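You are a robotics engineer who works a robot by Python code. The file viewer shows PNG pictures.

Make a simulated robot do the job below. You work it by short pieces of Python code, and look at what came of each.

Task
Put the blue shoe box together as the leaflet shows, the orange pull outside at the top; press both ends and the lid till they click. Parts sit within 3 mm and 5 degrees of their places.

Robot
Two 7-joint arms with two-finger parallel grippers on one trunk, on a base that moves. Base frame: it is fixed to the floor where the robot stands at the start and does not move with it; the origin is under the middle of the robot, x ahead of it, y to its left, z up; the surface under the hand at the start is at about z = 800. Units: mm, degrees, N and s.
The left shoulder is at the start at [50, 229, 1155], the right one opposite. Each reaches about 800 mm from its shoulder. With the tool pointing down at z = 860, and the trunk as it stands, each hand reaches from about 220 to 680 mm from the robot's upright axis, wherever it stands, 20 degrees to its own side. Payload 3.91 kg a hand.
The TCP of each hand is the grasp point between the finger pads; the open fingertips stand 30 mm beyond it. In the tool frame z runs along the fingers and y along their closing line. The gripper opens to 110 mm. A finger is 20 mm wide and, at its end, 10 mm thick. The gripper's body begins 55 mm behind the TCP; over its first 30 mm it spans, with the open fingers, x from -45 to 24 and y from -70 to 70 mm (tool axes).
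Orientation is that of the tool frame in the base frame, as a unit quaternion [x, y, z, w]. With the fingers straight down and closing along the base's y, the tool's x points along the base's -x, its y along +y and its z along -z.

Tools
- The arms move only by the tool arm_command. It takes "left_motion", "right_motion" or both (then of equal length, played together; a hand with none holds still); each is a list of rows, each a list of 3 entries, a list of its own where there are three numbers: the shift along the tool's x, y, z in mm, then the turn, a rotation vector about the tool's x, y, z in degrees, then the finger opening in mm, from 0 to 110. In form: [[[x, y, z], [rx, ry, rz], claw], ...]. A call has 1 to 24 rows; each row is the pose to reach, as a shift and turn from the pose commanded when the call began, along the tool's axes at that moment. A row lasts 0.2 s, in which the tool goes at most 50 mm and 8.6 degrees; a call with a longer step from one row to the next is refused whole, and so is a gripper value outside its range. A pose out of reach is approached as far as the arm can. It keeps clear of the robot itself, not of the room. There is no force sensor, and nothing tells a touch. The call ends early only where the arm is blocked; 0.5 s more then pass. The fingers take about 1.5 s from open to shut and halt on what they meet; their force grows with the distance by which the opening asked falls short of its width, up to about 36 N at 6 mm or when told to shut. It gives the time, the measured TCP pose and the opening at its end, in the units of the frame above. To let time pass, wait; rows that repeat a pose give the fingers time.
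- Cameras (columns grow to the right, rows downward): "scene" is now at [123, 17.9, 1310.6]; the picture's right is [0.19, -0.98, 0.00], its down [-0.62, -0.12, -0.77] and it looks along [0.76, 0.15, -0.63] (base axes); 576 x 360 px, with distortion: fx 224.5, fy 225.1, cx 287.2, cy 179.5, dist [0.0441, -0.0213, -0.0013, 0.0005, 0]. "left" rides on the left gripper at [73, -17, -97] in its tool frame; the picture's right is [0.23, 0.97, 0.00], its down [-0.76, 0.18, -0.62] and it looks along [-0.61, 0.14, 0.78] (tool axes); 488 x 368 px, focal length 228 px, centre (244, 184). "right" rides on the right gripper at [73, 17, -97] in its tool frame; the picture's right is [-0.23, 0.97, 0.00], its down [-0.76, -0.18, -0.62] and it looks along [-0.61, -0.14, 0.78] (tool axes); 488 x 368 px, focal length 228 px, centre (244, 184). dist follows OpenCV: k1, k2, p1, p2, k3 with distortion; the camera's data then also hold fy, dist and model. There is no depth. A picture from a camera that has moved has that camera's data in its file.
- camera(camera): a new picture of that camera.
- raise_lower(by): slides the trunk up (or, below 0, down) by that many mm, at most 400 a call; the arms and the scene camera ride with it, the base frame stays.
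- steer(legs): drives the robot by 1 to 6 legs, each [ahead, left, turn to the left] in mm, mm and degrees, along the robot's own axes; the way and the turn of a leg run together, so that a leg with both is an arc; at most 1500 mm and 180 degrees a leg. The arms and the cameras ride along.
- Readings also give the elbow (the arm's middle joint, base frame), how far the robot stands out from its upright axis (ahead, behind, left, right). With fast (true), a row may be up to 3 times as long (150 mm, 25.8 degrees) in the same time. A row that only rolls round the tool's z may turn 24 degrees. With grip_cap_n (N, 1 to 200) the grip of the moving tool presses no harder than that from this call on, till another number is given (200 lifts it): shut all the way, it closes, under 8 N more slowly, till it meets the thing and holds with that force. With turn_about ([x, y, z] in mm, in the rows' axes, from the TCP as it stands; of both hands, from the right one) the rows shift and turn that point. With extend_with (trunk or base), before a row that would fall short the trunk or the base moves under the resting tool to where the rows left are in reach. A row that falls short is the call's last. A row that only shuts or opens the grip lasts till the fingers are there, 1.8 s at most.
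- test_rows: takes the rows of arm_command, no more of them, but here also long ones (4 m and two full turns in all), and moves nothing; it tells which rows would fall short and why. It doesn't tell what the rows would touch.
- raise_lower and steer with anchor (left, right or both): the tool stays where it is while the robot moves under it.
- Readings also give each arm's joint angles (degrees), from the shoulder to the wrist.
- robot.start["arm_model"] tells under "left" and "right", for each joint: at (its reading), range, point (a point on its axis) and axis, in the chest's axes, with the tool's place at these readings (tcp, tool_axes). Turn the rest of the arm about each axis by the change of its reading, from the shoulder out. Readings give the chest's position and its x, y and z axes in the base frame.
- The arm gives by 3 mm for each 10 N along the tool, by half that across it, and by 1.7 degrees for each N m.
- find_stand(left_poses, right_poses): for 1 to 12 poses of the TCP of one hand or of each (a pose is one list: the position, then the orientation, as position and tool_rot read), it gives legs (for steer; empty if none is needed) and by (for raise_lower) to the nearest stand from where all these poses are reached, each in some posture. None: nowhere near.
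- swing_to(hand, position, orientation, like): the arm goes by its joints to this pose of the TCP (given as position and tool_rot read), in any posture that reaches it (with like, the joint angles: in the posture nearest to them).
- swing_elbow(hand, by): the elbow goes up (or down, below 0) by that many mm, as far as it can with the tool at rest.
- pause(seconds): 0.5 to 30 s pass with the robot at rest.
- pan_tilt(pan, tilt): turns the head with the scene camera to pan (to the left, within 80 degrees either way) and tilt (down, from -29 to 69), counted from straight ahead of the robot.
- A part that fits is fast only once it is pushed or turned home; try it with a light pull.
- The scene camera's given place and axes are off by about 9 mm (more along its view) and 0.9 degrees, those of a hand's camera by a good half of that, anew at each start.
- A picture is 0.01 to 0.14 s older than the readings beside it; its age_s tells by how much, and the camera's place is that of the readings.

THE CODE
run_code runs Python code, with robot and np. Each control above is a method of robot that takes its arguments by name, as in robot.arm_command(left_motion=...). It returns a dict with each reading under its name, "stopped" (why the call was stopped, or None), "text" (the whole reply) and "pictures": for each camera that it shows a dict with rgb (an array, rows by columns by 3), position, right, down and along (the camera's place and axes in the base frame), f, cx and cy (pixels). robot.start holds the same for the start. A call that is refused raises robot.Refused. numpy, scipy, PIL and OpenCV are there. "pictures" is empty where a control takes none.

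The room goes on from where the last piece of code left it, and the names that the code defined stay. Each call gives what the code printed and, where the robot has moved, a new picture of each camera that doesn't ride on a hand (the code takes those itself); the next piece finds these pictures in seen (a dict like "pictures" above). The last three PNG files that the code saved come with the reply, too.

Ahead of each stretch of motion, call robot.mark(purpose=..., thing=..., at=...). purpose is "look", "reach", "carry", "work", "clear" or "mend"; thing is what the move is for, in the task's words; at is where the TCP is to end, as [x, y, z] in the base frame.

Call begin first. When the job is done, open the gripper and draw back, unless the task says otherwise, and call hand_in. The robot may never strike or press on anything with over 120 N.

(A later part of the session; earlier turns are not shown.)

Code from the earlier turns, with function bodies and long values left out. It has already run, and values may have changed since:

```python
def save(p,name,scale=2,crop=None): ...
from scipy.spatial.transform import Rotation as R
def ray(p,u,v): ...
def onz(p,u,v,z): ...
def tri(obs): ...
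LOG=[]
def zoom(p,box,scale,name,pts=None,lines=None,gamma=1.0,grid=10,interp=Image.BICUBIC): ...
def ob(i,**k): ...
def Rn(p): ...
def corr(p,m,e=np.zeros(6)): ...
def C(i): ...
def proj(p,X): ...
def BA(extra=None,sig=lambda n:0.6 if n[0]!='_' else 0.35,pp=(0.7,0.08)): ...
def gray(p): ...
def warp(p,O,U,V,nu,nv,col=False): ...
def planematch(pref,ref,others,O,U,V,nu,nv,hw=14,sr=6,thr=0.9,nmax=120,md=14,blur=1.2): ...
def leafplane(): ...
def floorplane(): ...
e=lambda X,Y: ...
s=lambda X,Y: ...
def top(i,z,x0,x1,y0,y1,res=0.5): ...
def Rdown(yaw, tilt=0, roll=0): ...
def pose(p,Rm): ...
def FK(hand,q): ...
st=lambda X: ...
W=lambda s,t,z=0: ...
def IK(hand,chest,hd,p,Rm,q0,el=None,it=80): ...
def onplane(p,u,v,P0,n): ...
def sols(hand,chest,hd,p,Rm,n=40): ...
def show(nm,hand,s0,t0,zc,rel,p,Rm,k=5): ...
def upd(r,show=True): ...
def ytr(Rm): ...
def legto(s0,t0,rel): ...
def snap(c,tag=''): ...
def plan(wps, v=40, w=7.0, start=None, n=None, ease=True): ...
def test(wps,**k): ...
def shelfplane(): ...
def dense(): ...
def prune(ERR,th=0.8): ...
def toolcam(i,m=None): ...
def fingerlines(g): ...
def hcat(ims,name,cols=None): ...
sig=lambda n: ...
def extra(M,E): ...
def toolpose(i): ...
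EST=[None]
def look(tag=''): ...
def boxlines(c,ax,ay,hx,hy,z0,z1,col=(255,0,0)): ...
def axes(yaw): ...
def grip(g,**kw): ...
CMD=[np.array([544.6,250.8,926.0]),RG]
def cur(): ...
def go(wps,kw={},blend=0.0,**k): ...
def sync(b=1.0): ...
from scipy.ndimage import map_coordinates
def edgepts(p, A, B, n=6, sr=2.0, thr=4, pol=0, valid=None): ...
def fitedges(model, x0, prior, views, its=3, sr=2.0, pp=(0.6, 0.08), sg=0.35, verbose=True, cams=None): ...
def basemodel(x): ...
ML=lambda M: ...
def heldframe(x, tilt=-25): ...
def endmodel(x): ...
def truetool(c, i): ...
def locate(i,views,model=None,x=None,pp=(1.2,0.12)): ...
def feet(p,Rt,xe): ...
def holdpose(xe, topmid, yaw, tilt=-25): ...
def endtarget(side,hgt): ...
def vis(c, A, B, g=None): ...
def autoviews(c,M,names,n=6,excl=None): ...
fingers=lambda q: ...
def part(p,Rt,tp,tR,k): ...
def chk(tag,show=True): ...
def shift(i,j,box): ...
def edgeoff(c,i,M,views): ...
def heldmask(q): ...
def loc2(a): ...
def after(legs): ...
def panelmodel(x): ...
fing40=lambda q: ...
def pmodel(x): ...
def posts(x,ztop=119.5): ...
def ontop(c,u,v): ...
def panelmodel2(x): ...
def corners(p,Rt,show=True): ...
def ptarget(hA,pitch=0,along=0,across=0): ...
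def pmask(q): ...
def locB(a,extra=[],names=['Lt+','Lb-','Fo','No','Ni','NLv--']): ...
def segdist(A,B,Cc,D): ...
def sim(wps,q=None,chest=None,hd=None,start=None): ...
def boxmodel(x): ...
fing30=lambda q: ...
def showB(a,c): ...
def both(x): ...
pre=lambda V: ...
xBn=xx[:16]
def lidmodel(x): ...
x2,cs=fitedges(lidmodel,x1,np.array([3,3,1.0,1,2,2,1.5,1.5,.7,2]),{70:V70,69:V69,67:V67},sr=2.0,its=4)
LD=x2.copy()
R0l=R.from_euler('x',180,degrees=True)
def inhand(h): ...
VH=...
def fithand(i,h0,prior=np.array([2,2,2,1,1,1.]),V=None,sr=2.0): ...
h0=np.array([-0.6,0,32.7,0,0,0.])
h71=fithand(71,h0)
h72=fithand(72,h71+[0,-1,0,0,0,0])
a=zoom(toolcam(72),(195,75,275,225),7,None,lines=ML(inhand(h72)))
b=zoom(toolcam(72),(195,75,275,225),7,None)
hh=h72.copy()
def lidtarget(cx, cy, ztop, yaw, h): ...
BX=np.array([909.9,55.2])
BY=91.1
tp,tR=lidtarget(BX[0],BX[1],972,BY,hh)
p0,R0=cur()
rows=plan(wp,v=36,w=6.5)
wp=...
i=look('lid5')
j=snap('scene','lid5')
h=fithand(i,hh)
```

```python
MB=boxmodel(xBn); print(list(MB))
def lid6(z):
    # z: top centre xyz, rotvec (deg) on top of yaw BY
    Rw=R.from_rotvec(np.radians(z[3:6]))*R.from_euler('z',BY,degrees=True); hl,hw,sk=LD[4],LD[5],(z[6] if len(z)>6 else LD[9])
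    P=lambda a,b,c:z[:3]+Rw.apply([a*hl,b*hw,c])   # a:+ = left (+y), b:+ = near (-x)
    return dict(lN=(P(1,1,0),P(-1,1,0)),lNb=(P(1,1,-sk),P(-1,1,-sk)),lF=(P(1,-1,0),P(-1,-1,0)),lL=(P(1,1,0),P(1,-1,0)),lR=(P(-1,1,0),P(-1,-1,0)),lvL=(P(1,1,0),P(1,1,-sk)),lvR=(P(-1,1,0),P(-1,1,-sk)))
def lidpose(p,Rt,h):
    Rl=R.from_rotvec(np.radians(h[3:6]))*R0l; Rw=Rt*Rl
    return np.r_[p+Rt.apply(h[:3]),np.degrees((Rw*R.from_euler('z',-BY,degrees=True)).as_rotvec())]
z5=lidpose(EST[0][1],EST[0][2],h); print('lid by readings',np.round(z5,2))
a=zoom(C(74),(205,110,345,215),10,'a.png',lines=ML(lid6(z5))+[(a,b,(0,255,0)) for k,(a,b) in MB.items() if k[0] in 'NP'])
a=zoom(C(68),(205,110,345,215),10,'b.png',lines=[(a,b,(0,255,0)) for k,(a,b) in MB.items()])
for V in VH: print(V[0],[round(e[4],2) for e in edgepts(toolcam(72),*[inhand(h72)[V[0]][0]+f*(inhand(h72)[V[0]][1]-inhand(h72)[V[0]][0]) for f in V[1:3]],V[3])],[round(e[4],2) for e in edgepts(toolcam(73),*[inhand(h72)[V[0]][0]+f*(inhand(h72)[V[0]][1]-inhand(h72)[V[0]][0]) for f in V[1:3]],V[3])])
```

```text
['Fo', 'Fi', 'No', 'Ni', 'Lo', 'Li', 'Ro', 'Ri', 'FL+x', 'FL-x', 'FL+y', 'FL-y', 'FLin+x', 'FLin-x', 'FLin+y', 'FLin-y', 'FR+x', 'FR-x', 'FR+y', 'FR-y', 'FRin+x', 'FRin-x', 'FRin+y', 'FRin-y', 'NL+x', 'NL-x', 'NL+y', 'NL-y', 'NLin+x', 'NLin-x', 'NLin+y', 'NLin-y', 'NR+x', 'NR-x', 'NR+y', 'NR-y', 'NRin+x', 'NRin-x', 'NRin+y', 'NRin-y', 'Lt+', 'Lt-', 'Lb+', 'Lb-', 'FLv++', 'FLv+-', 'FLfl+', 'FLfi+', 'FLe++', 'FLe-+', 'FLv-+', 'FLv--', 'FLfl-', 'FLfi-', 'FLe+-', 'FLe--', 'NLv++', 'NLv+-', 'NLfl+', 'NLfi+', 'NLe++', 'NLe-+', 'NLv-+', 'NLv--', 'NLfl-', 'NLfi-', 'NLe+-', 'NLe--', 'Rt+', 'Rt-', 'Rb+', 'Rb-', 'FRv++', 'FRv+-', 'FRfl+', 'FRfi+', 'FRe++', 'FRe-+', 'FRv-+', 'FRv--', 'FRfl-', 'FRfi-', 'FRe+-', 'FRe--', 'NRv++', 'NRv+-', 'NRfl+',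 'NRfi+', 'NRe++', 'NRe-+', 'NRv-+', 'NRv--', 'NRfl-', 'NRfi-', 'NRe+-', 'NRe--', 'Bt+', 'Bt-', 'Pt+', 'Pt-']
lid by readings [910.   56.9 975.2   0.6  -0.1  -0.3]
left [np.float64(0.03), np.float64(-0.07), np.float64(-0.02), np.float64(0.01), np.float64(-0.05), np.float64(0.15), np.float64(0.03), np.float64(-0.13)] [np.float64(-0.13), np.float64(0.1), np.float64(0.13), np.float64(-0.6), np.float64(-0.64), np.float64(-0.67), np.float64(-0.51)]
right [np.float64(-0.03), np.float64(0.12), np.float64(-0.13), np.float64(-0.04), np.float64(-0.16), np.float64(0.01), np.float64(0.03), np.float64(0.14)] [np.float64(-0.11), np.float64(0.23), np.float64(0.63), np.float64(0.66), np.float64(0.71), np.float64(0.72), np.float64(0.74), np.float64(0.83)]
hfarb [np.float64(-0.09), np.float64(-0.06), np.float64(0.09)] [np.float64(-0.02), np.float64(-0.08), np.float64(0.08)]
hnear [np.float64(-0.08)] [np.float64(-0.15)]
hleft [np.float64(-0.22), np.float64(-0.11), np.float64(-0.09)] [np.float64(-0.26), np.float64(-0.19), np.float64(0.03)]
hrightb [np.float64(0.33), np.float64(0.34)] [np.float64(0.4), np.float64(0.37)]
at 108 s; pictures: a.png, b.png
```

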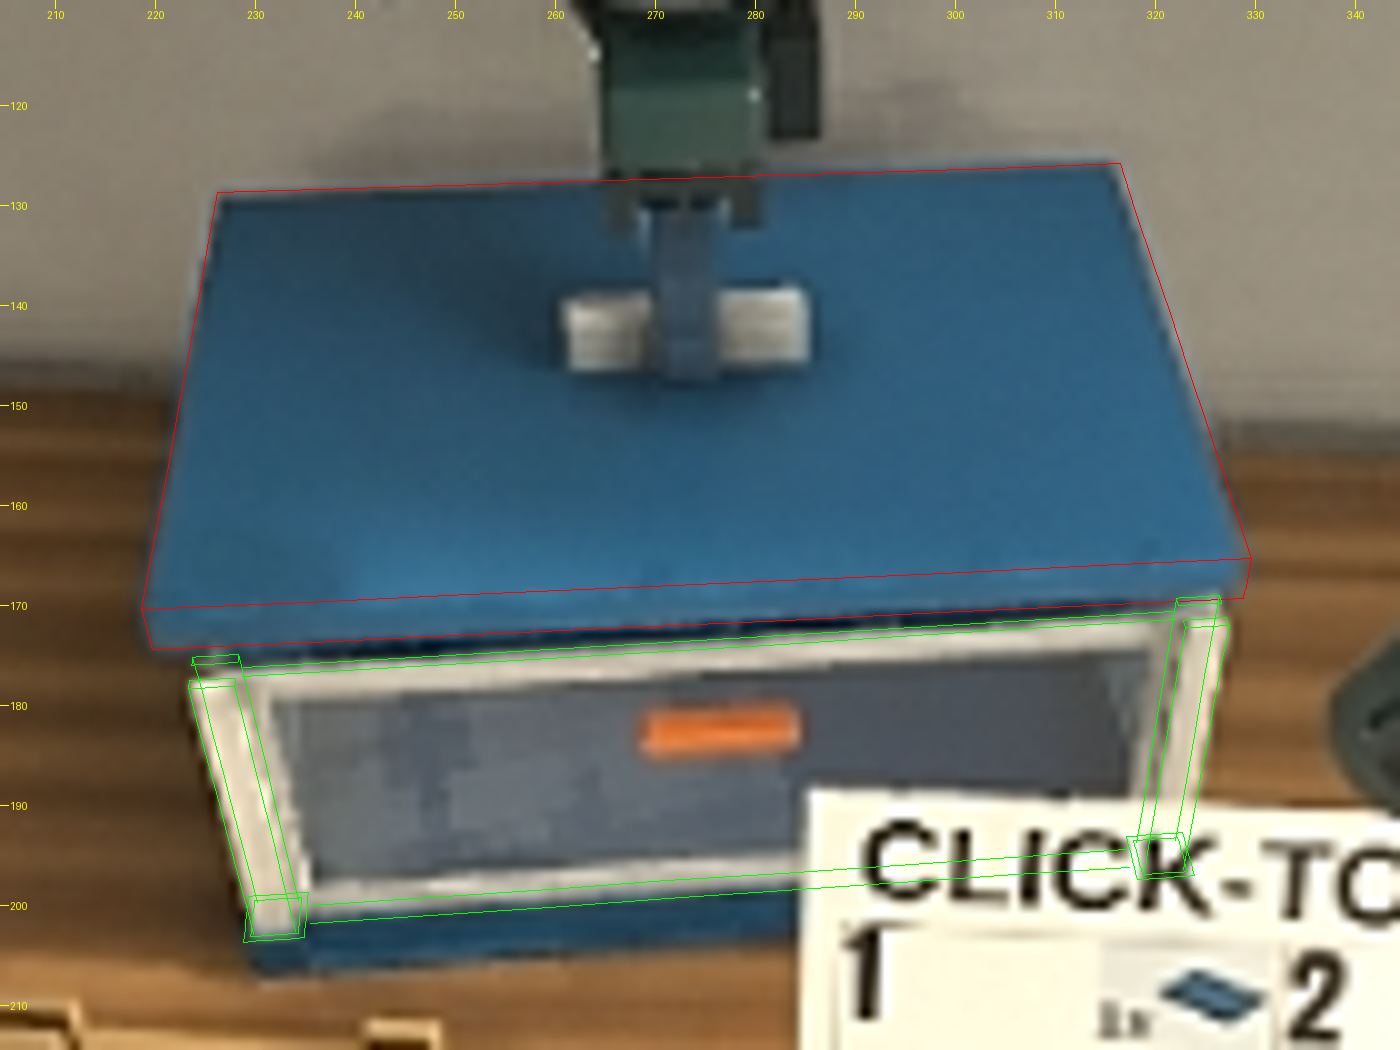

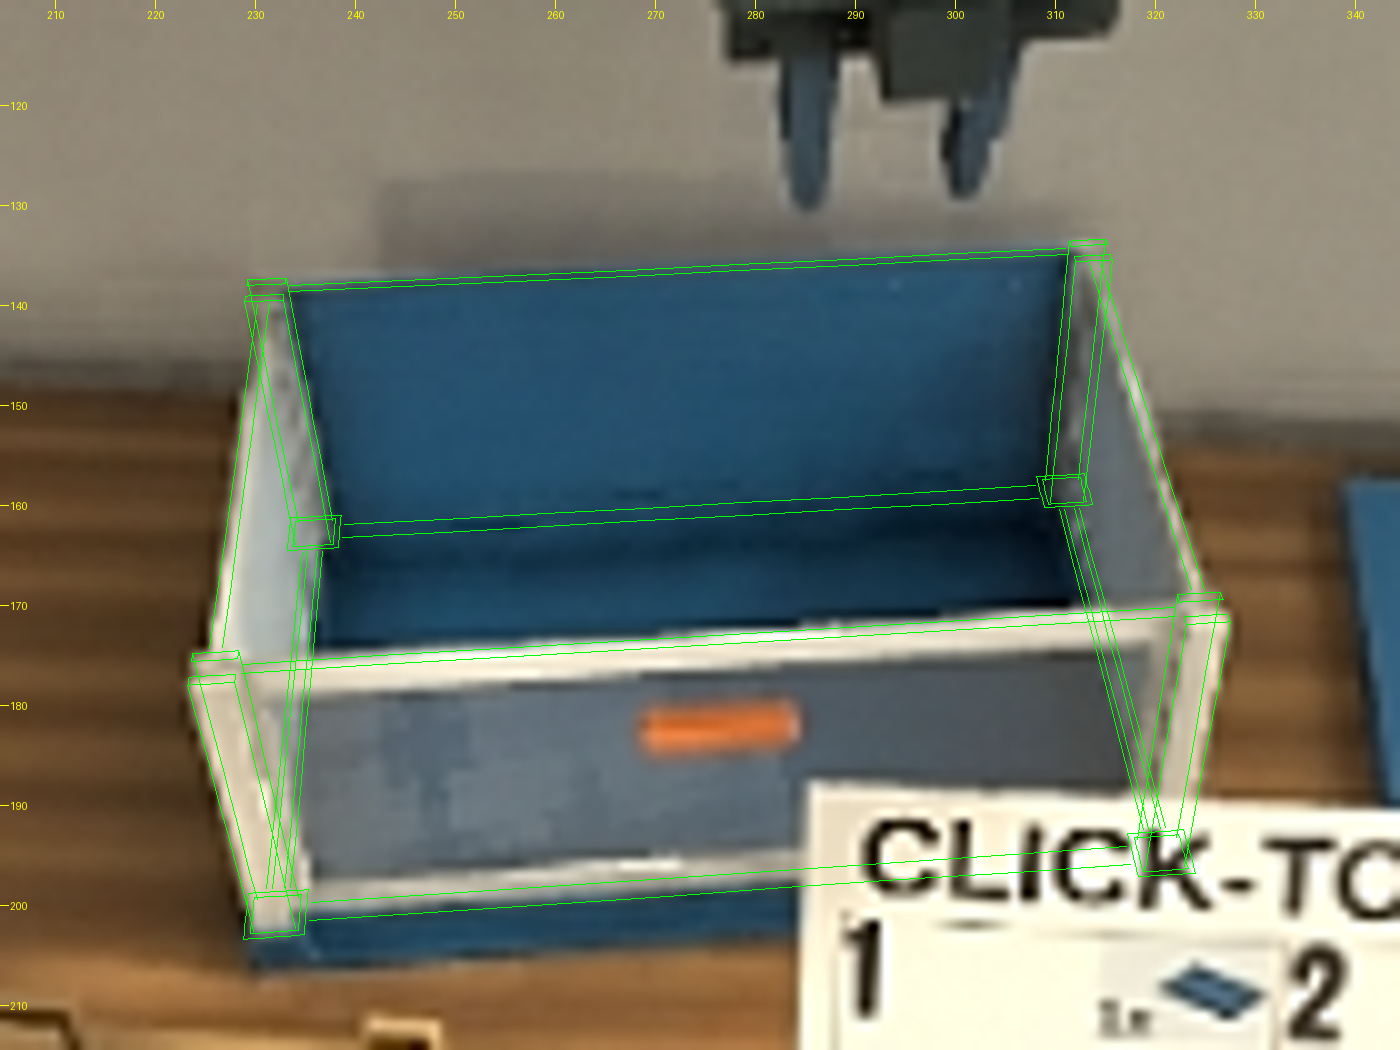

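```python
def avgscene(n=4):
    idx=[snap('scene','avg') for _ in range(n)]
    a=np.mean([LOG[k]['rgb'].astype(np.float32) for k in idx],0); k=idx[-1]; LOG[k]=dict(LOG[k]); LOG[k]['rgb']=np.round(a).astype(np.uint8); return k
def offs(c,M,V,sr=1.5):
    out={}
    for v in V:
        nm,f0,f1,n=v[:4]; A,B=M[nm]; e=edgepts(c,A+f0*(B-A),A+f1*(B-A),n,sr)
        if not e: out[nm]=None; continue
        d=np.array([k[4]*k[2] for k in e]); ax_=0 if abs(e[0][2][0])>abs(e[0][2][1]) else 1
        out[nm+'%.1f'%f0]=('uv'[ax_],np.round([k[4]/k[2][ax_] for k in e],2).tolist())
    return out
j=avgscene(); c=C(j)
z5=lidpose(EST[0][1],EST[0][2],h72); print(np.round(z5,2))
VB=[('NLv-+',0.05,0.9,4),('NRv--',0.05,0.65,3),('Pt+',0.05,0.95,6)]
VL=[('lL',0.03,0.4,3),('lL',0.55,0.95,3),('lR',0.03,0.2,2),('lR',0.4,0.95,3),('lF',0.03,0.38,3),('lF',0.7,0.97,3),('lNb',0.1,0.9,6)]
for k,v in offs(c,MB,VB).items(): print(k,v)
for k,v in offs(c,lid6(z5),VL).items(): print(k,v)
print('pic68')
for k,v in offs(C(68),MB,VB+[('Bt+',0.05,0.95,6),('Lt+',0.4,0.95,3),('Rt-',0.55,0.95,3)]).items(): print(k,v)
```

```text
[910.1  56.9 975.4   0.2  -0.1  -0.2]
NLv-+0.1 ('u', [0.17, 0.21, 0.28, 0.13])
NRv--0.1 ('u', [-0.03, -0.14, -0.13])
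Pt+0.1 ('v', [0.14, 0.19, 0.11, 0.04, 0.35, 0.29])
lL0.0 ('u', [-0.15, -0.04, 0.06])
lL0.6 ('u', [-0.16, -0.13, 0.03])
lR0.0 ('u', [-0.72, -0.79])
lR0.4 ('u', [-0.93, -0.84, -0.78])
lF0.0 ('v', [-0.04, 0.16, 0.1])
lF0.7 ('v', [0.07, 0.16, -0.1])
lNb0.1 ('v', [1.71, 1.61, 1.7])
pic68
NLv-+0.1 ('u', [0.01, 0.14, 0.18, 0.06])
NRv--0.1 ('u', [-0.11, -0.22, -0.2])
Pt+0.1 ('v', [-0.39, -0.28, -0.19, -0.27, -0.3, -0.52])
Bt+0.1 ('v', [-0.05, -0.18, -0.07, 0.08, 0.05, 0.19])
Lt+0.4 ('u', [0.13, 0.22, 0.06])
Rt-0.6 ('u', [0.03, -0.03, 0.08])
at 108 s; pictures: none, as the robot has not moved
```

```python
sync(1.0)
_,pe,Re=EST[0]
tp,tR=lidtarget(910.1,54.5,940.7+16.6+3.5,91.05,h72); print(tp,ytr(tR))
q,qR=part(pe,Re,tp,tR,0.85); q[2]=tp[2]
r=go([(q,qR,0)],v=6); i=look('lid6'); j=avgscene(); c=C(j)
z6=lidpose(EST[0][1],EST[0][2],h72); print('lid by readings',np.round(z6,2))
for k,v in offs(c,MB,VB).items(): print(k,v)
for k,v in offs(c,lid6(z6),VL).items(): print(k,v)
h=fithand(i,h72)
zoom(c,(205,110,345,215),10,'b.png')
```

```text
CMD [ 909.3   57.5 1008.3] [270.8, -0.15, -0.35]
[909.4  55.2 993.6] [271.    0.   -0.2]
stopped None t 109.4 | R [909.0, 53.7, 994.3] ypr [271.46, -0.08, -0.24] gap 13.3 q [78.7, 56.0, -90.2, 55.2, -89.9, 78.2, -49.0] elbow(s,t,z) [ 242.4 -629.  1242.5] base [177.6, 55.2, 43.4] chest z 1280.8
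   rows 4 off [-0.4 -1.9  0.7] [0.08, 0.01, 0.5]
   pic 79 cam-derived tcp [908.1  54.3 994.2] [271.43, -0.03, -0.3]
lid by readings [909.3  53.3 961.4   0.1  -0.1   0.4]
NLv-+0.1 ('u', [0.04, 0.13, 0.21, 0.08])
NRv--0.1 ('u', [-0.11, -0.22, -0.22])
Pt+0.1 ('v', [1.7, 1.63, 1.66])
lL0.0 ('u', [-0.18, -0.23, -0.32])
lL0.6 ('u', [-0.11, 0.01, -0.05])
lR0.0 ('u', [-1.26, -1.07])
lR0.4 ('u', [-1.22, -1.16, -0.98])
lF0.0 ('v', [0.12, 0.25, 0.06])
lF0.7 ('v', [0.29, 0.32, 0.58])
lNb0.1 ('v', [-0.05, -0.04, 1.51, 1.55, 1.65, 1.69])
x [-0.76, 0.41, 33.13, 0.15, 0.22, 0.19] 
sd [0.12, 0.1, 0.11, 0.09, 0.19, 0.15]
 pic 79 [0.0, 0.0, -0.0, 0.0, -0.0, -0.0] {'left': (7, -0.1), 'right': (8, -0.0), 'hfarb': (3, -0.0), 'hnear': (1, 0.11), 'hleft': (3, -0.17), 'hrightb': (2, 0.4)}
at 109 s; pictures: scene, b.png
```

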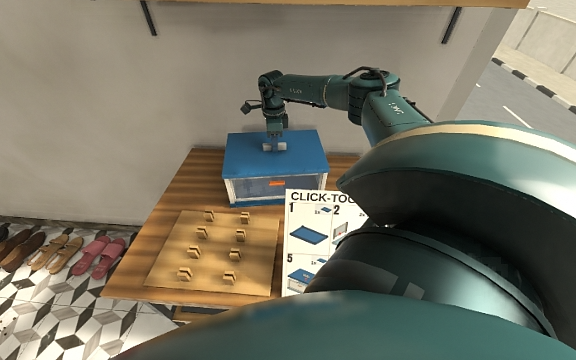

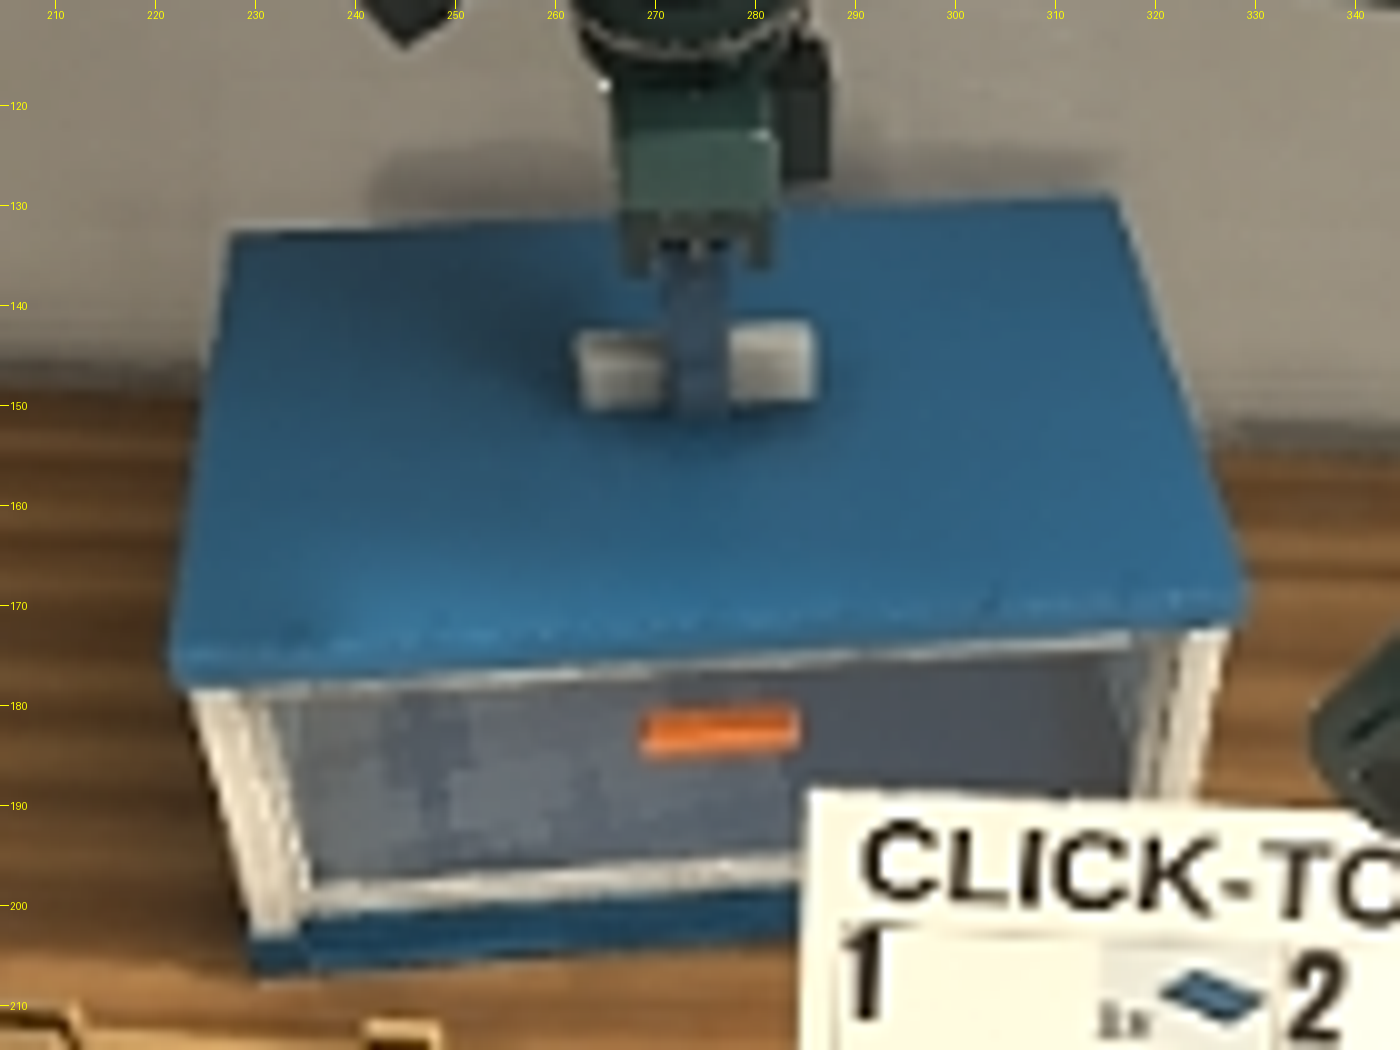

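```python
sync(1.0)
_,pe,Re=EST[0]; y_,t_,r_=ytr(Re)
qR=Rdown(y_-0.22,t_,r_+0.03)
r=go([(pe+[0.55,0,-2.0],qR,0),(pe+[0.55,0,-8.0],qR,0)],v=3); i=look('lid7'); j=avgscene(); c=C(j)
z7=lidpose(EST[0][1],EST[0][2],h72); print('lid by readings',np.round(z7,2))
for k,v in offs(c,MB,VB[:2]).items(): print(k,v)
for k,v in offs(c,lid6(z7),VL).items(): print(k,v)
h=fithand(i,h72)
zoom(c,(205,110,345,215),10,'b.png')
```

```text
CMD [908.6  54.  994.2] [271.44, -0.05, -0.28]
stopped None t 110.8 | R [911.3, 53.0, 986.0] ypr [270.97, 0.16, 0.0] gap 13.3 q [77.8, 54.9, -90.2, 53.2, -89.6, 77.8, -49.5] elbow(s,t,z) [ 244.3 -623.9 1239.3] base [177.6, 55.2, 43.4] chest z 1280.8
   rows 4 off [ 2.2 -1.  -0.2] [-0.22, 0.25, -0.25]
   pic 84 cam-derived tcp [909.3  55.6 985.1] [271.02, 0.2, 0.0]
lid by readings [910.9  53.5 952.7  -0.2   0.2  -0. ]
NLv-+0.1 ('u', [0.01, 0.12, 0.21, 0.1])
NRv--0.1 ('u', [-0.11, -0.23, -0.2])
lL0.0 ('u', [-0.14, -0.21, -0.32])
lL0.6 ('u', [-0.47, -0.05, -0.17])
lR0.0 ('u', [-0.9, -0.79])
lR0.4 ('u', [-0.98, -0.92, -0.83])
lF0.0 ('v', [0.15, -0.08, 0.16])
lF0.7 ('v', [0.02, 0.13, -0.06])
lNb0.1 ('v', [-0.32, -0.29, -0.19, -0.02, 0.01, 0.1])
x [-0.84, 0.32, 33.2, 0.04, -0.03, 0.38] 
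sd [0.12, 0.1, 0.11, 0.09, 0.18, 0.15]
 pic 84 [0.0, 0.0, -0.0, 0.0, 0.0, -0.0] {'left': (8, 0.04), 'right': (8, -0.03), 'hfarb': (3, 0.0), 'hnear': (1, 0.02), 'hleft': (3, -0.13), 'hrightb': (2, 0.43)}
at 111 s; pictures: scene, b.png
```

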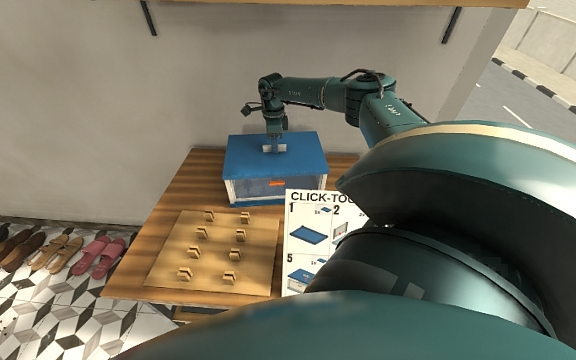

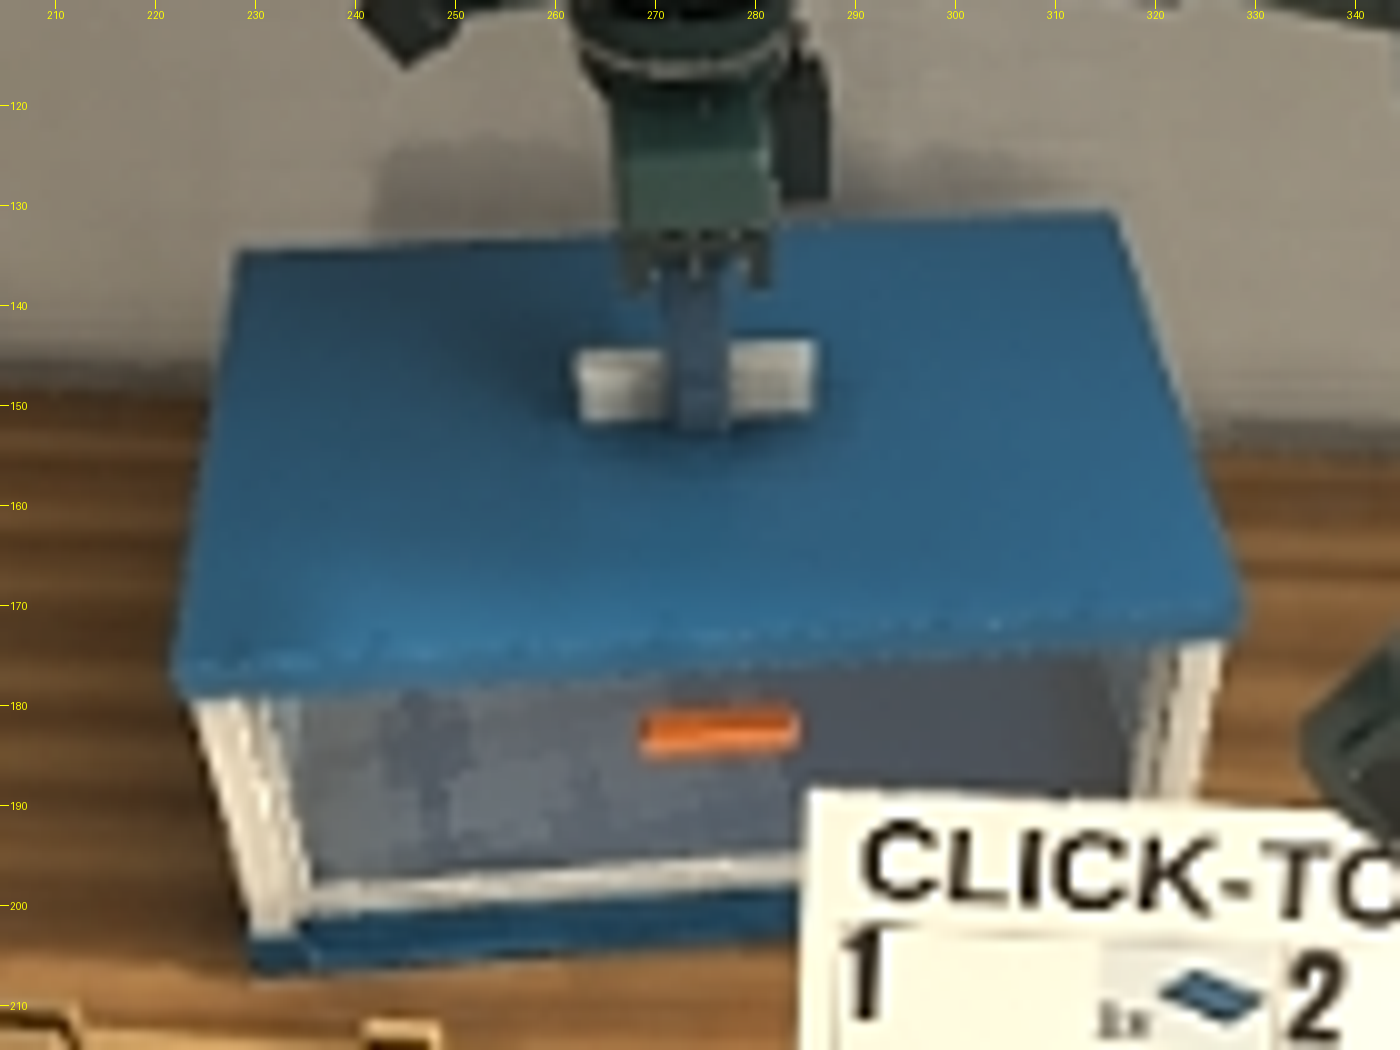

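```python
CMD[0][:2]=EST[0][1][:2]
def stepz(dz,v=3,tag='',n=None):
    p,Rt=cur(); r=go([(p+[0,0,dz],Rt,0)],v=v,n=n); i=look(tag); j=avgscene(2); c=C(j)
    z=lidpose(EST[0][1],EST[0][2],h72); print('cmd z %.1f'%CMD[0][2],'lag %.1f'%(EST[0][1][2]-CMD[0][2]),'lid by readings',np.round(z,2))
    print(offs(c,MB,VB[:2])); 
    for k,v_ in offs(c,lid6(z),VL).items(): print('  ',k,v_)
    h=fithand(i,h72); return i,j,h
i,j,h=stepz(-9.5,tag='lid8')
zoom(C(j),(205,110,345,215),10,'b.png')
```

```text
stopped None t 111.9 | R [910.6, 53.3, 977.2] ypr [270.97, 0.16, 0.0] gap 13.3 q [76.9, 54.4, -90.2, 52.1, -89.5, 76.8, -50.0] elbow(s,t,z) [ 242.5 -621.2 1236.9] base [177.6, 55.2, 43.4] chest z 1280.9
   rows 5 off [ 0.3 -1.   0.5] [-0.22, 0.25, -0.25]
   pic 89 cam-derived tcp [909.1  53.7 977.8] [271.03, 0.15, -0.03]
cmd z 976.7 lag 0.8 lid by readings [910.4  52.7 944.6  -0.1   0.2  -0. ]
{'NLv-+0.1': ('u', [0.06, 0.14, 0.3, 0.14]), 'NRv--0.1': ('u', [-0.09, -0.23, -0.19])}
   lL0.0 ('u', [-0.35, -0.48, -0.43])
   lL0.6 ('u', [-0.34, -0.2, -0.36])
   lR0.0 ('u', [-1.17, -1.22])
   lR0.4 ('u', [-1.29, -1.11, -0.97])
   lF0.0 ('v', [-0.35, -0.14, 0.0])
   lF0.7 ('v', [0.09, -0.11, -0.1])
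   lNb0.1 ('v', [-0.54, -0.43, 1.03, 0.37, -0.21, -0.1])
x [-0.83, 0.33, 33.16, 0.04, -0.03, 0.37] 
sd [0.11, 0.1, 0.11, 0.09, 0.18, 0.14]
 pic 89 [0.0, 0.0, -0.0, 0.0, 0.0, -0.0] {'left': (8, -0.06), 'right': (8, -0.02), 'hfarb': (3, -0.0), 'hnear': (2, 0.06), 'hleft': (3, -0.12), 'hrightb': (2, 0.52)}
at 112 s; pictures: scene, b.png
```

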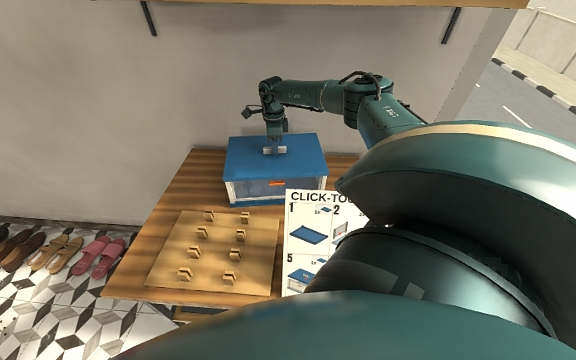

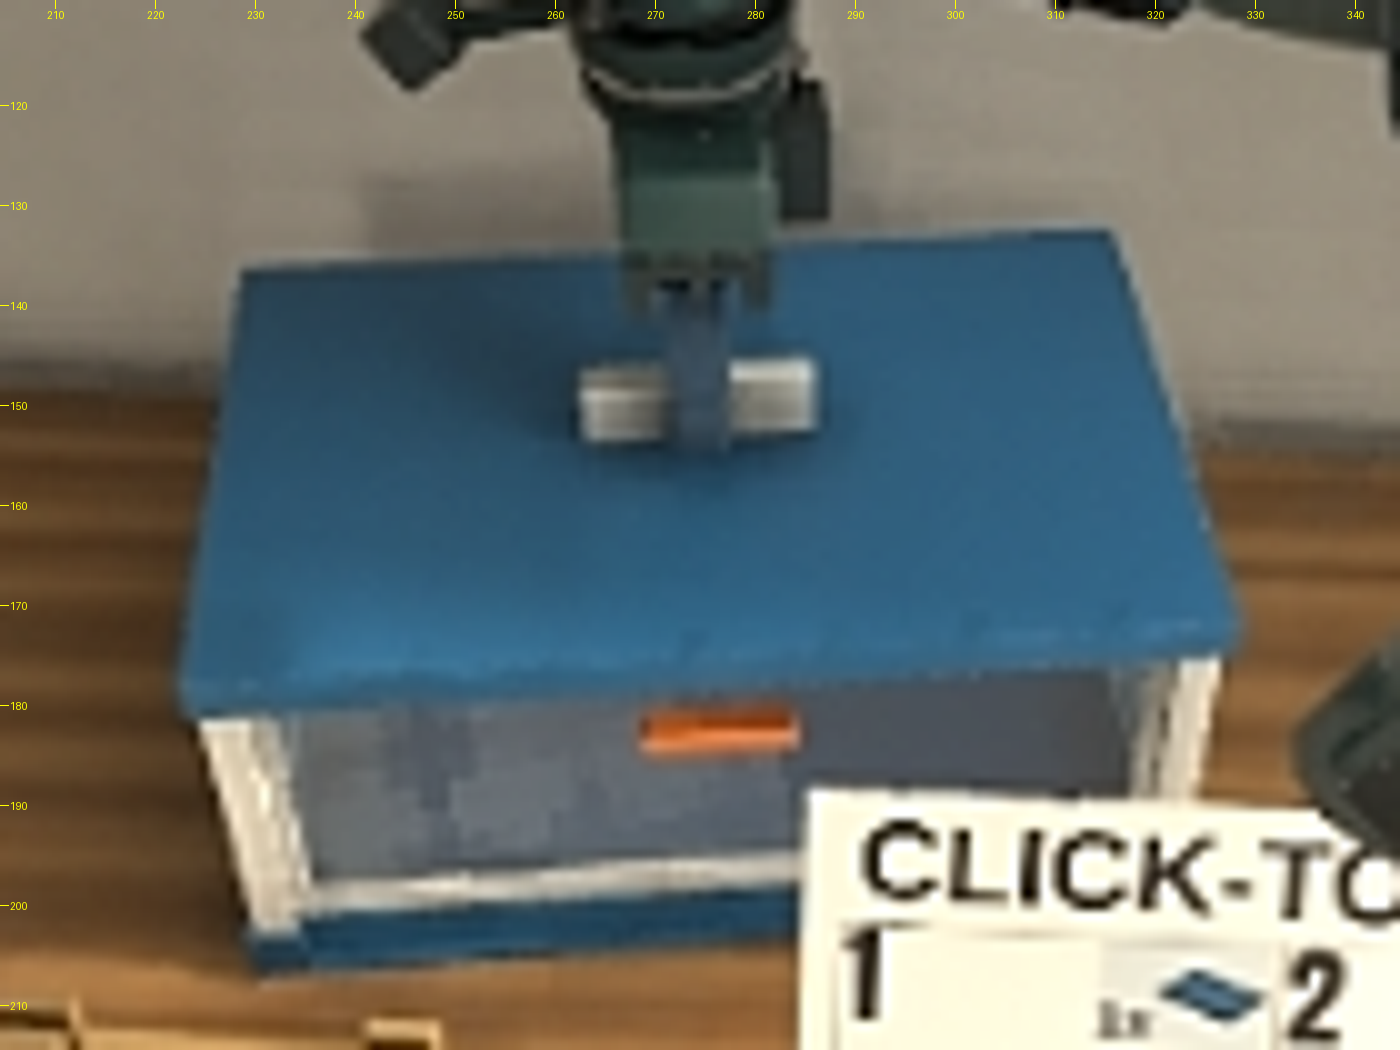

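```python
robot.mark(purpose='work',thing='lid',at=[909.8,53.6,976])
i,j,h=stepz(-12.5,tag='lid9')
zoom(C(j),(205,110,345,215),10,'b.png')
```

```text
stopped None t 113.4 | R [908.7, 53.2, 977.6] ypr [270.81, 0.16, -0.32] gap 13.3 q [76.5, 53.9, -90.1, 51.3, -89.5, 76.5, -50.3] elbow(s,t,z) [ 243.7 -618.1 1234.4] base [177.6, 55.2, 43.4] chest z 1280.9
   rows 6 off [-1.6 -1.1 13.4] [-0.21, -0.07, -0.41]
   pic 92 cam-derived tcp [910.3  54.3 976.3] [270.93, 0.23, -0.17]
cmd z 964.2 lag 12.7 lid by readings [910.2  53.  944.1  -0.2   0.   -0.1]
{'NLv-+0.1': ('u', [0.06, 0.18, 0.32, 0.12]), 'NRv--0.1': ('u', [0.0, -0.25, -0.23])}
   lL0.0 ('u', [-0.35, -0.47, -0.41])
   lL0.6 ('u', [-0.28, -0.2, -0.27])
   lR0.0 ('u', [-0.95, -1.11])
   lR0.4 ('u', [-1.34, -1.17, -1.19])
   lF0.0 ('v', [0.04, 0.0, 0.06])
   lF0.7 ('v', [0.15, 0.22, 0.47])
   lNb0.1 ('v', [-0.44, -0.33, 0.91, 0.53, 0.04, -0.07])
x [-0.82, 0.31, 33.12, 0.17, -0.05, 0.33] 
sd [0.12, 0.1, 0.11, 0.09, 0.18, 0.14]
 pic 92 [0.0, 0.0, -0.0, -0.0, 0.0, -0.0] {'left': (8, -0.09), 'right': (8, 0.01), 'hfarb': (3, -0.03), 'hnear': (2, 0.17), 'hleft': (3, -0.12), 'hrightb': (2, 0.47)}
at 113 s; pictures: scene, b.png
```

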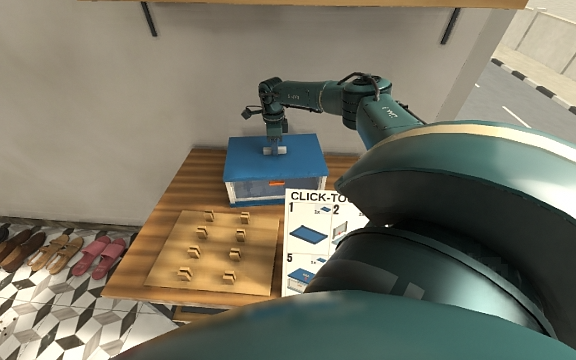

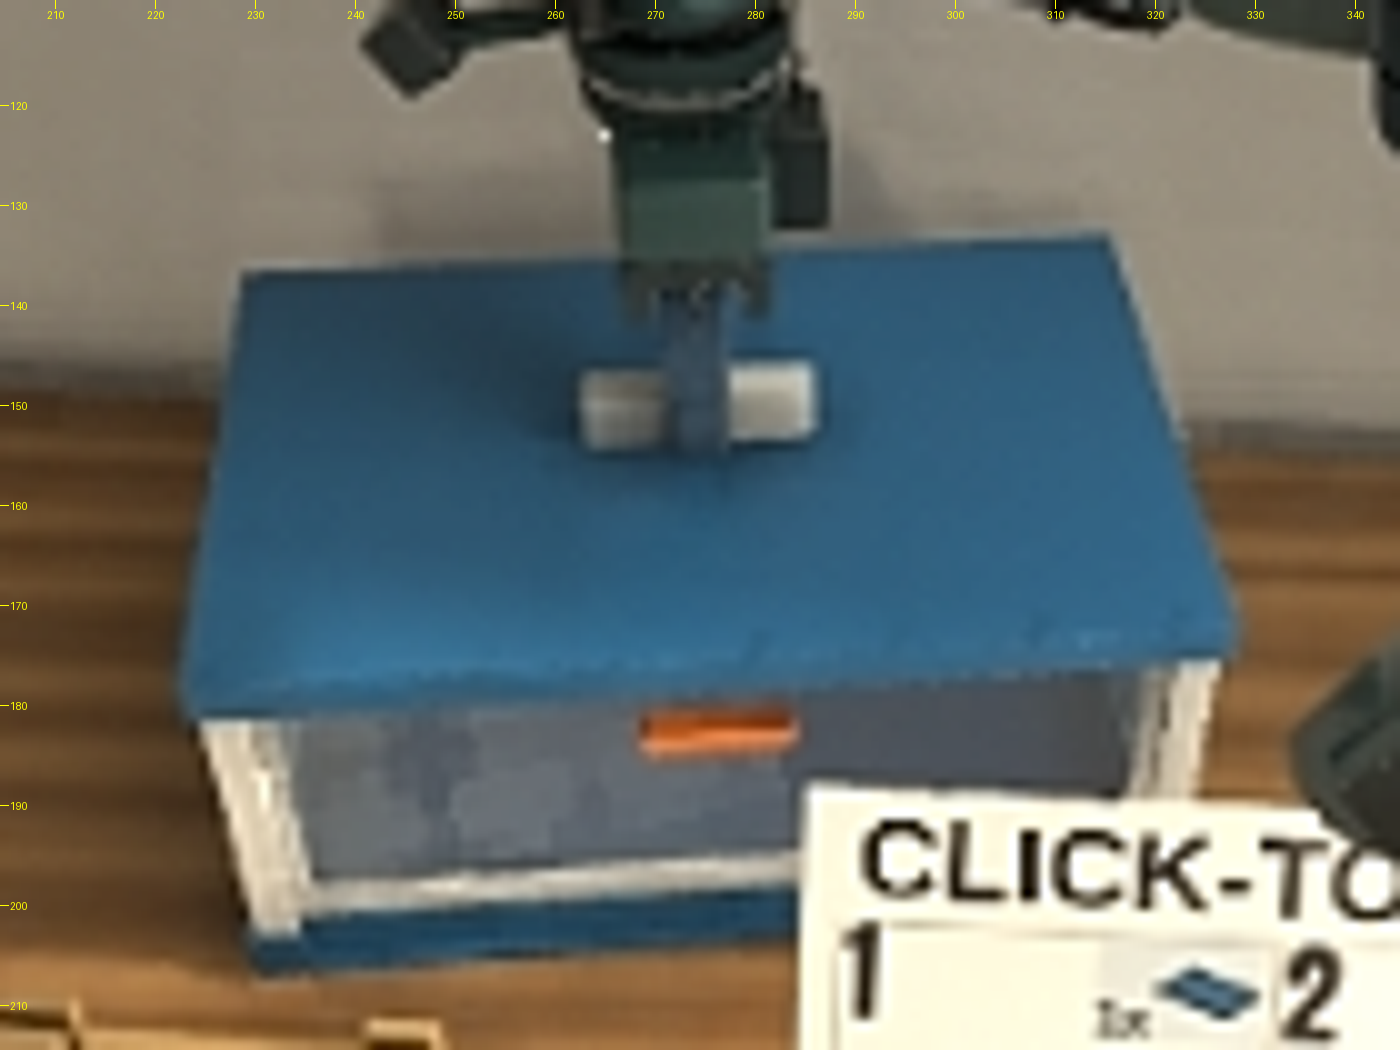

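```python
jp=j; ip=i
i,j,h=stepz(+21.0,v=5,tag='lidpull')
for nm,bx in dict(base=(226,192,284,210),pull=(262,177,290,188),lidfar=(226,128,262,145),rack=(150,215,270,290),leaflet=(288,190,335,260)).items(): print(nm,shift(jp,j,bx))
hcat([zoom(C(jp),(215,120,335,215),8,None),zoom(C(j),(215,120,335,215),8,None)],'b.png')
```

```text
stopped None t 115.0 | R [909.6, 52.9, 979.9] ypr [270.97, 0.32, 0.0] gap 13.3 q [77.3, 55.0, -90.1, 53.5, -89.9, 77.3, -49.2] elbow(s,t,z) [ 245.4 -624.1 1237.1] base [177.6, 55.2, 43.4] chest z 1280.0
   rows 6 off [-0.7 -1.4 -5.3] [-0.38, 0.25, -0.25]
   pic 95 cam-derived tcp [910.4  53.4 980.9] [270.93, 0.35, -0.03]
cmd z 985.2 lag -4.8 lid by readings [910.6  52.2 947.6  -0.3   0.2  -0.1]
{'NLv-+0.1': ('u', [0.43, 0.52, 0.62, 0.46]), 'NRv--0.1': ('u', [0.32, 0.23, 0.29])}
   lL0.0 ('u', [-0.23, -0.35, -0.34])
   lL0.6 ('u', [-0.23, -0.14, -0.37])
   lR0.0 ('u', [-0.94, -0.95])
   lR0.4 ('u', [-1.12, -1.08, -0.97])
   lF0.0 ('v', [0.11, 0.15, 0.17])
   lF0.7 ('v', [0.04, 0.2, -0.09])
   lNb0.1 ('v', [-0.38, -0.31, 0.89, 0.47, -0.01, -0.18])
x [-0.84, 0.31, 33.13, 0.19, -0.01, 0.3] 
sd [0.11, 0.1, 0.11, 0.09, 0.18, 0.14]
 pic 95 [0.0, 0.0, -0.0, -0.0, 0.0, -0.0] {'left': (8, 0.01), 'right': (8, 0.0), 'hfarb': (3, -0.03), 'hnear': (2, 0.16), 'hleft': (3, -0.15), 'hrightb': (2, 0.47)}
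base (0.977, [0.029999999329447746, -0.5600000023841858])
pull (0.681, [1.2899999618530273, -1.0499999523162842])
lidfar (0.992, [-0.15000000596046448, -1.0099999904632568])
rack (0.972, [-0.27000001072883606, 0.3100000023841858])
leaflet (0.964, [0.25999999046325684, 0.44999998807907104])
at 115 s; pictures: scene, b.png
```

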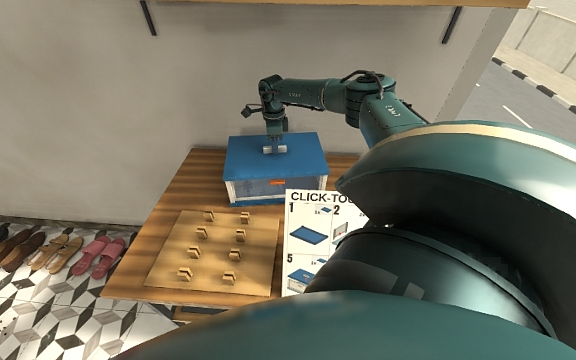

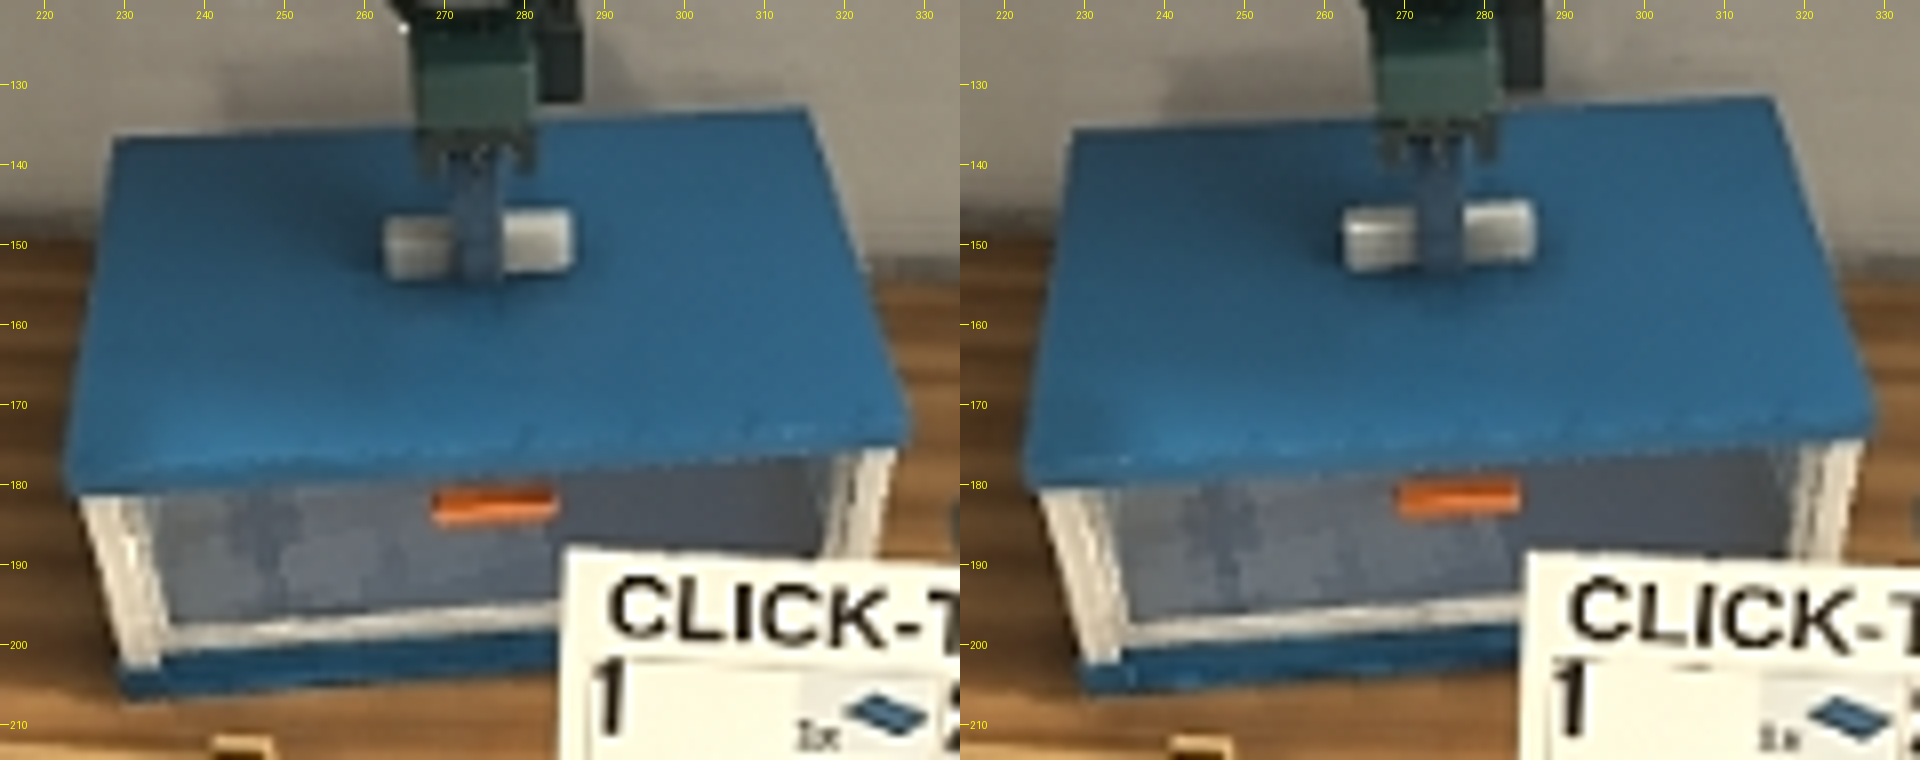

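```python
def prof(i,u0,u1,v0,v1,sl):
    img=LOG[i]['rgb'].astype(np.float32); us=np.arange(u0,u1+.1,1.); vs=np.arange(v0,v1,0.1)
    P=np.stack([map_coordinates(img[...,c],[vs[:,None]+sl*(us[None]-u0),np.tile(us,(len(vs),1))],order=3).mean(1) for c in range(3)],1)
    b=P[:,2]-P[:,0]; g=np.abs(np.gradient(b)); k=g.argmax(); w=np.clip(g-0.6*g[k],0,None)*(np.abs(vs-vs[k])<1.2); return round(float((vs*w).sum()/w.sum()),2)
for nm,a in dict(baseL=(236,252,204,210,-0.07),baseR=(264,282,202,208,-0.07),lidfarL=(232,262,133,140,-0.045),lidfarR=(286,312,131,138,-0.045),postL=(225,228,178,184,0),postR=(322,325,172,178,0)).items():
    print(nm,[prof(k,*a) for k in (91,jp,j)])
print('rack',shift(91,j,(150,215,270,290)),shift(91,jp,(150,215,270,290)),'table',shift(91,j,(170,140,222,200)),shift(91,jp,(170,140,222,200)))
```

```text
baseL [206.77, 206.82, 206.24]
baseR [204.91, 204.94, 204.45]
lidfarL [136.26, 136.75, 135.71]
lidfarR [133.75, 134.4, 132.94]
postL [181.35, 181.6, 180.8]
postR [175.4, 175.76, 174.8]
rack (0.993, [-0.12999999523162842, 0.12999999523162842]) (0.99, [0.14000000059604645, -0.20999999344348907]) table (0.996, [-0.10000000149011612, -0.12999999523162842]) (0.994, [0.2800000011920929, 0.12999999523162842])
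at 115 s; pictures: none, as the robot has not moved
```

```python
robot.mark(purpose='work',thing='lid',at=[910,53.5,976.5])
p,Rt=cur(); r=go([(p+[0,0,-9.7],Rt,0)],v=4); i1=look('down')
robot.mark(purpose='clear',thing='lid',at=[910,53.5,976.5])
r=grip(36); i=look('open'); j=avgscene(3)
h=fithand(i,h72); z=lidpose(EST[0][1],EST[0][2],h); print('lid',np.round(z,2))
for nm,a in dict(baseL=(236,252,204,210,-0.07),baseR=(264,282,202,208,-0.07),lidfarL=(232,262,133,140,-0.045),lidfarR=(286,312,131,138,-0.045),postL=(225,228,178,184,0),postR=(322,325,172,178,0)).items():
    print(nm,[prof(k,*a) for k in (91,jp,j)])
zoom(C(i),(0,0,488,368),2,'a.png',grid=20)
```

```text
stopped None t 116.1 | R [909.8, 53.2, 975.8] ypr [270.89, 0.24, -0.08] gap 13.3 q [76.6, 54.4, -89.9, 52.2, -89.7, 76.7, -49.9] elbow(s,t,z) [ 240.6 -624.6 1233.3] base [177.6, 55.2, 43.4] chest z 1280.5
   rows 4 off [-0.5 -1.1  0.3] [-0.3, 0.17, -0.33]
   pic 98 cam-derived tcp [910.2  54.6 978.2] [270.91, 0.11, -0.18]
stopped None t 116.6 | R [911.3, 53.6, 976.1] ypr [270.89, 0.08, -0.24] gap 35.2 q [76.5, 54.4, -89.9, 52.1, -89.7, 76.5, -49.9] elbow(s,t,z) [ 240.6 -624.6 1233.3] base [177.6, 55.2, 43.4] chest z 1280.4
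   pic 99 cam-derived tcp [910.8  53.9 975.9] [270.93, 0.07, -0.19]
x [-1.5, -0.49, 32.09, 0.14, -0.2, 0.35] 
sd [0.11, 0.1, 0.11, 0.09, 0.18, 0.15]
 pic 99 [0.0, 0.0, 0.0, -0.0, 0.0, -0.0] {'left': (8, -0.04), 'right': (8, -0.01), 'hfarb': (3, -0.04), 'hnear': (2, 0.15), 'hleft': (3, -0.1), 'hrightb': (2, 0.56)}
lid [910.7  52.2 943.9  -0.3  -0.1  -0.5]
baseL [206.77, 206.82, 206.78]
baseR [204.91, 204.94, 204.92]
lidfarL [136.26, 136.75, 136.5]
lidfarR [133.75, 134.4, 134.08]
postL [181.35, 181.6, 181.55]
postR [175.4, 175.76, 175.7]
at 117 s; pictures: scene, a.png
```

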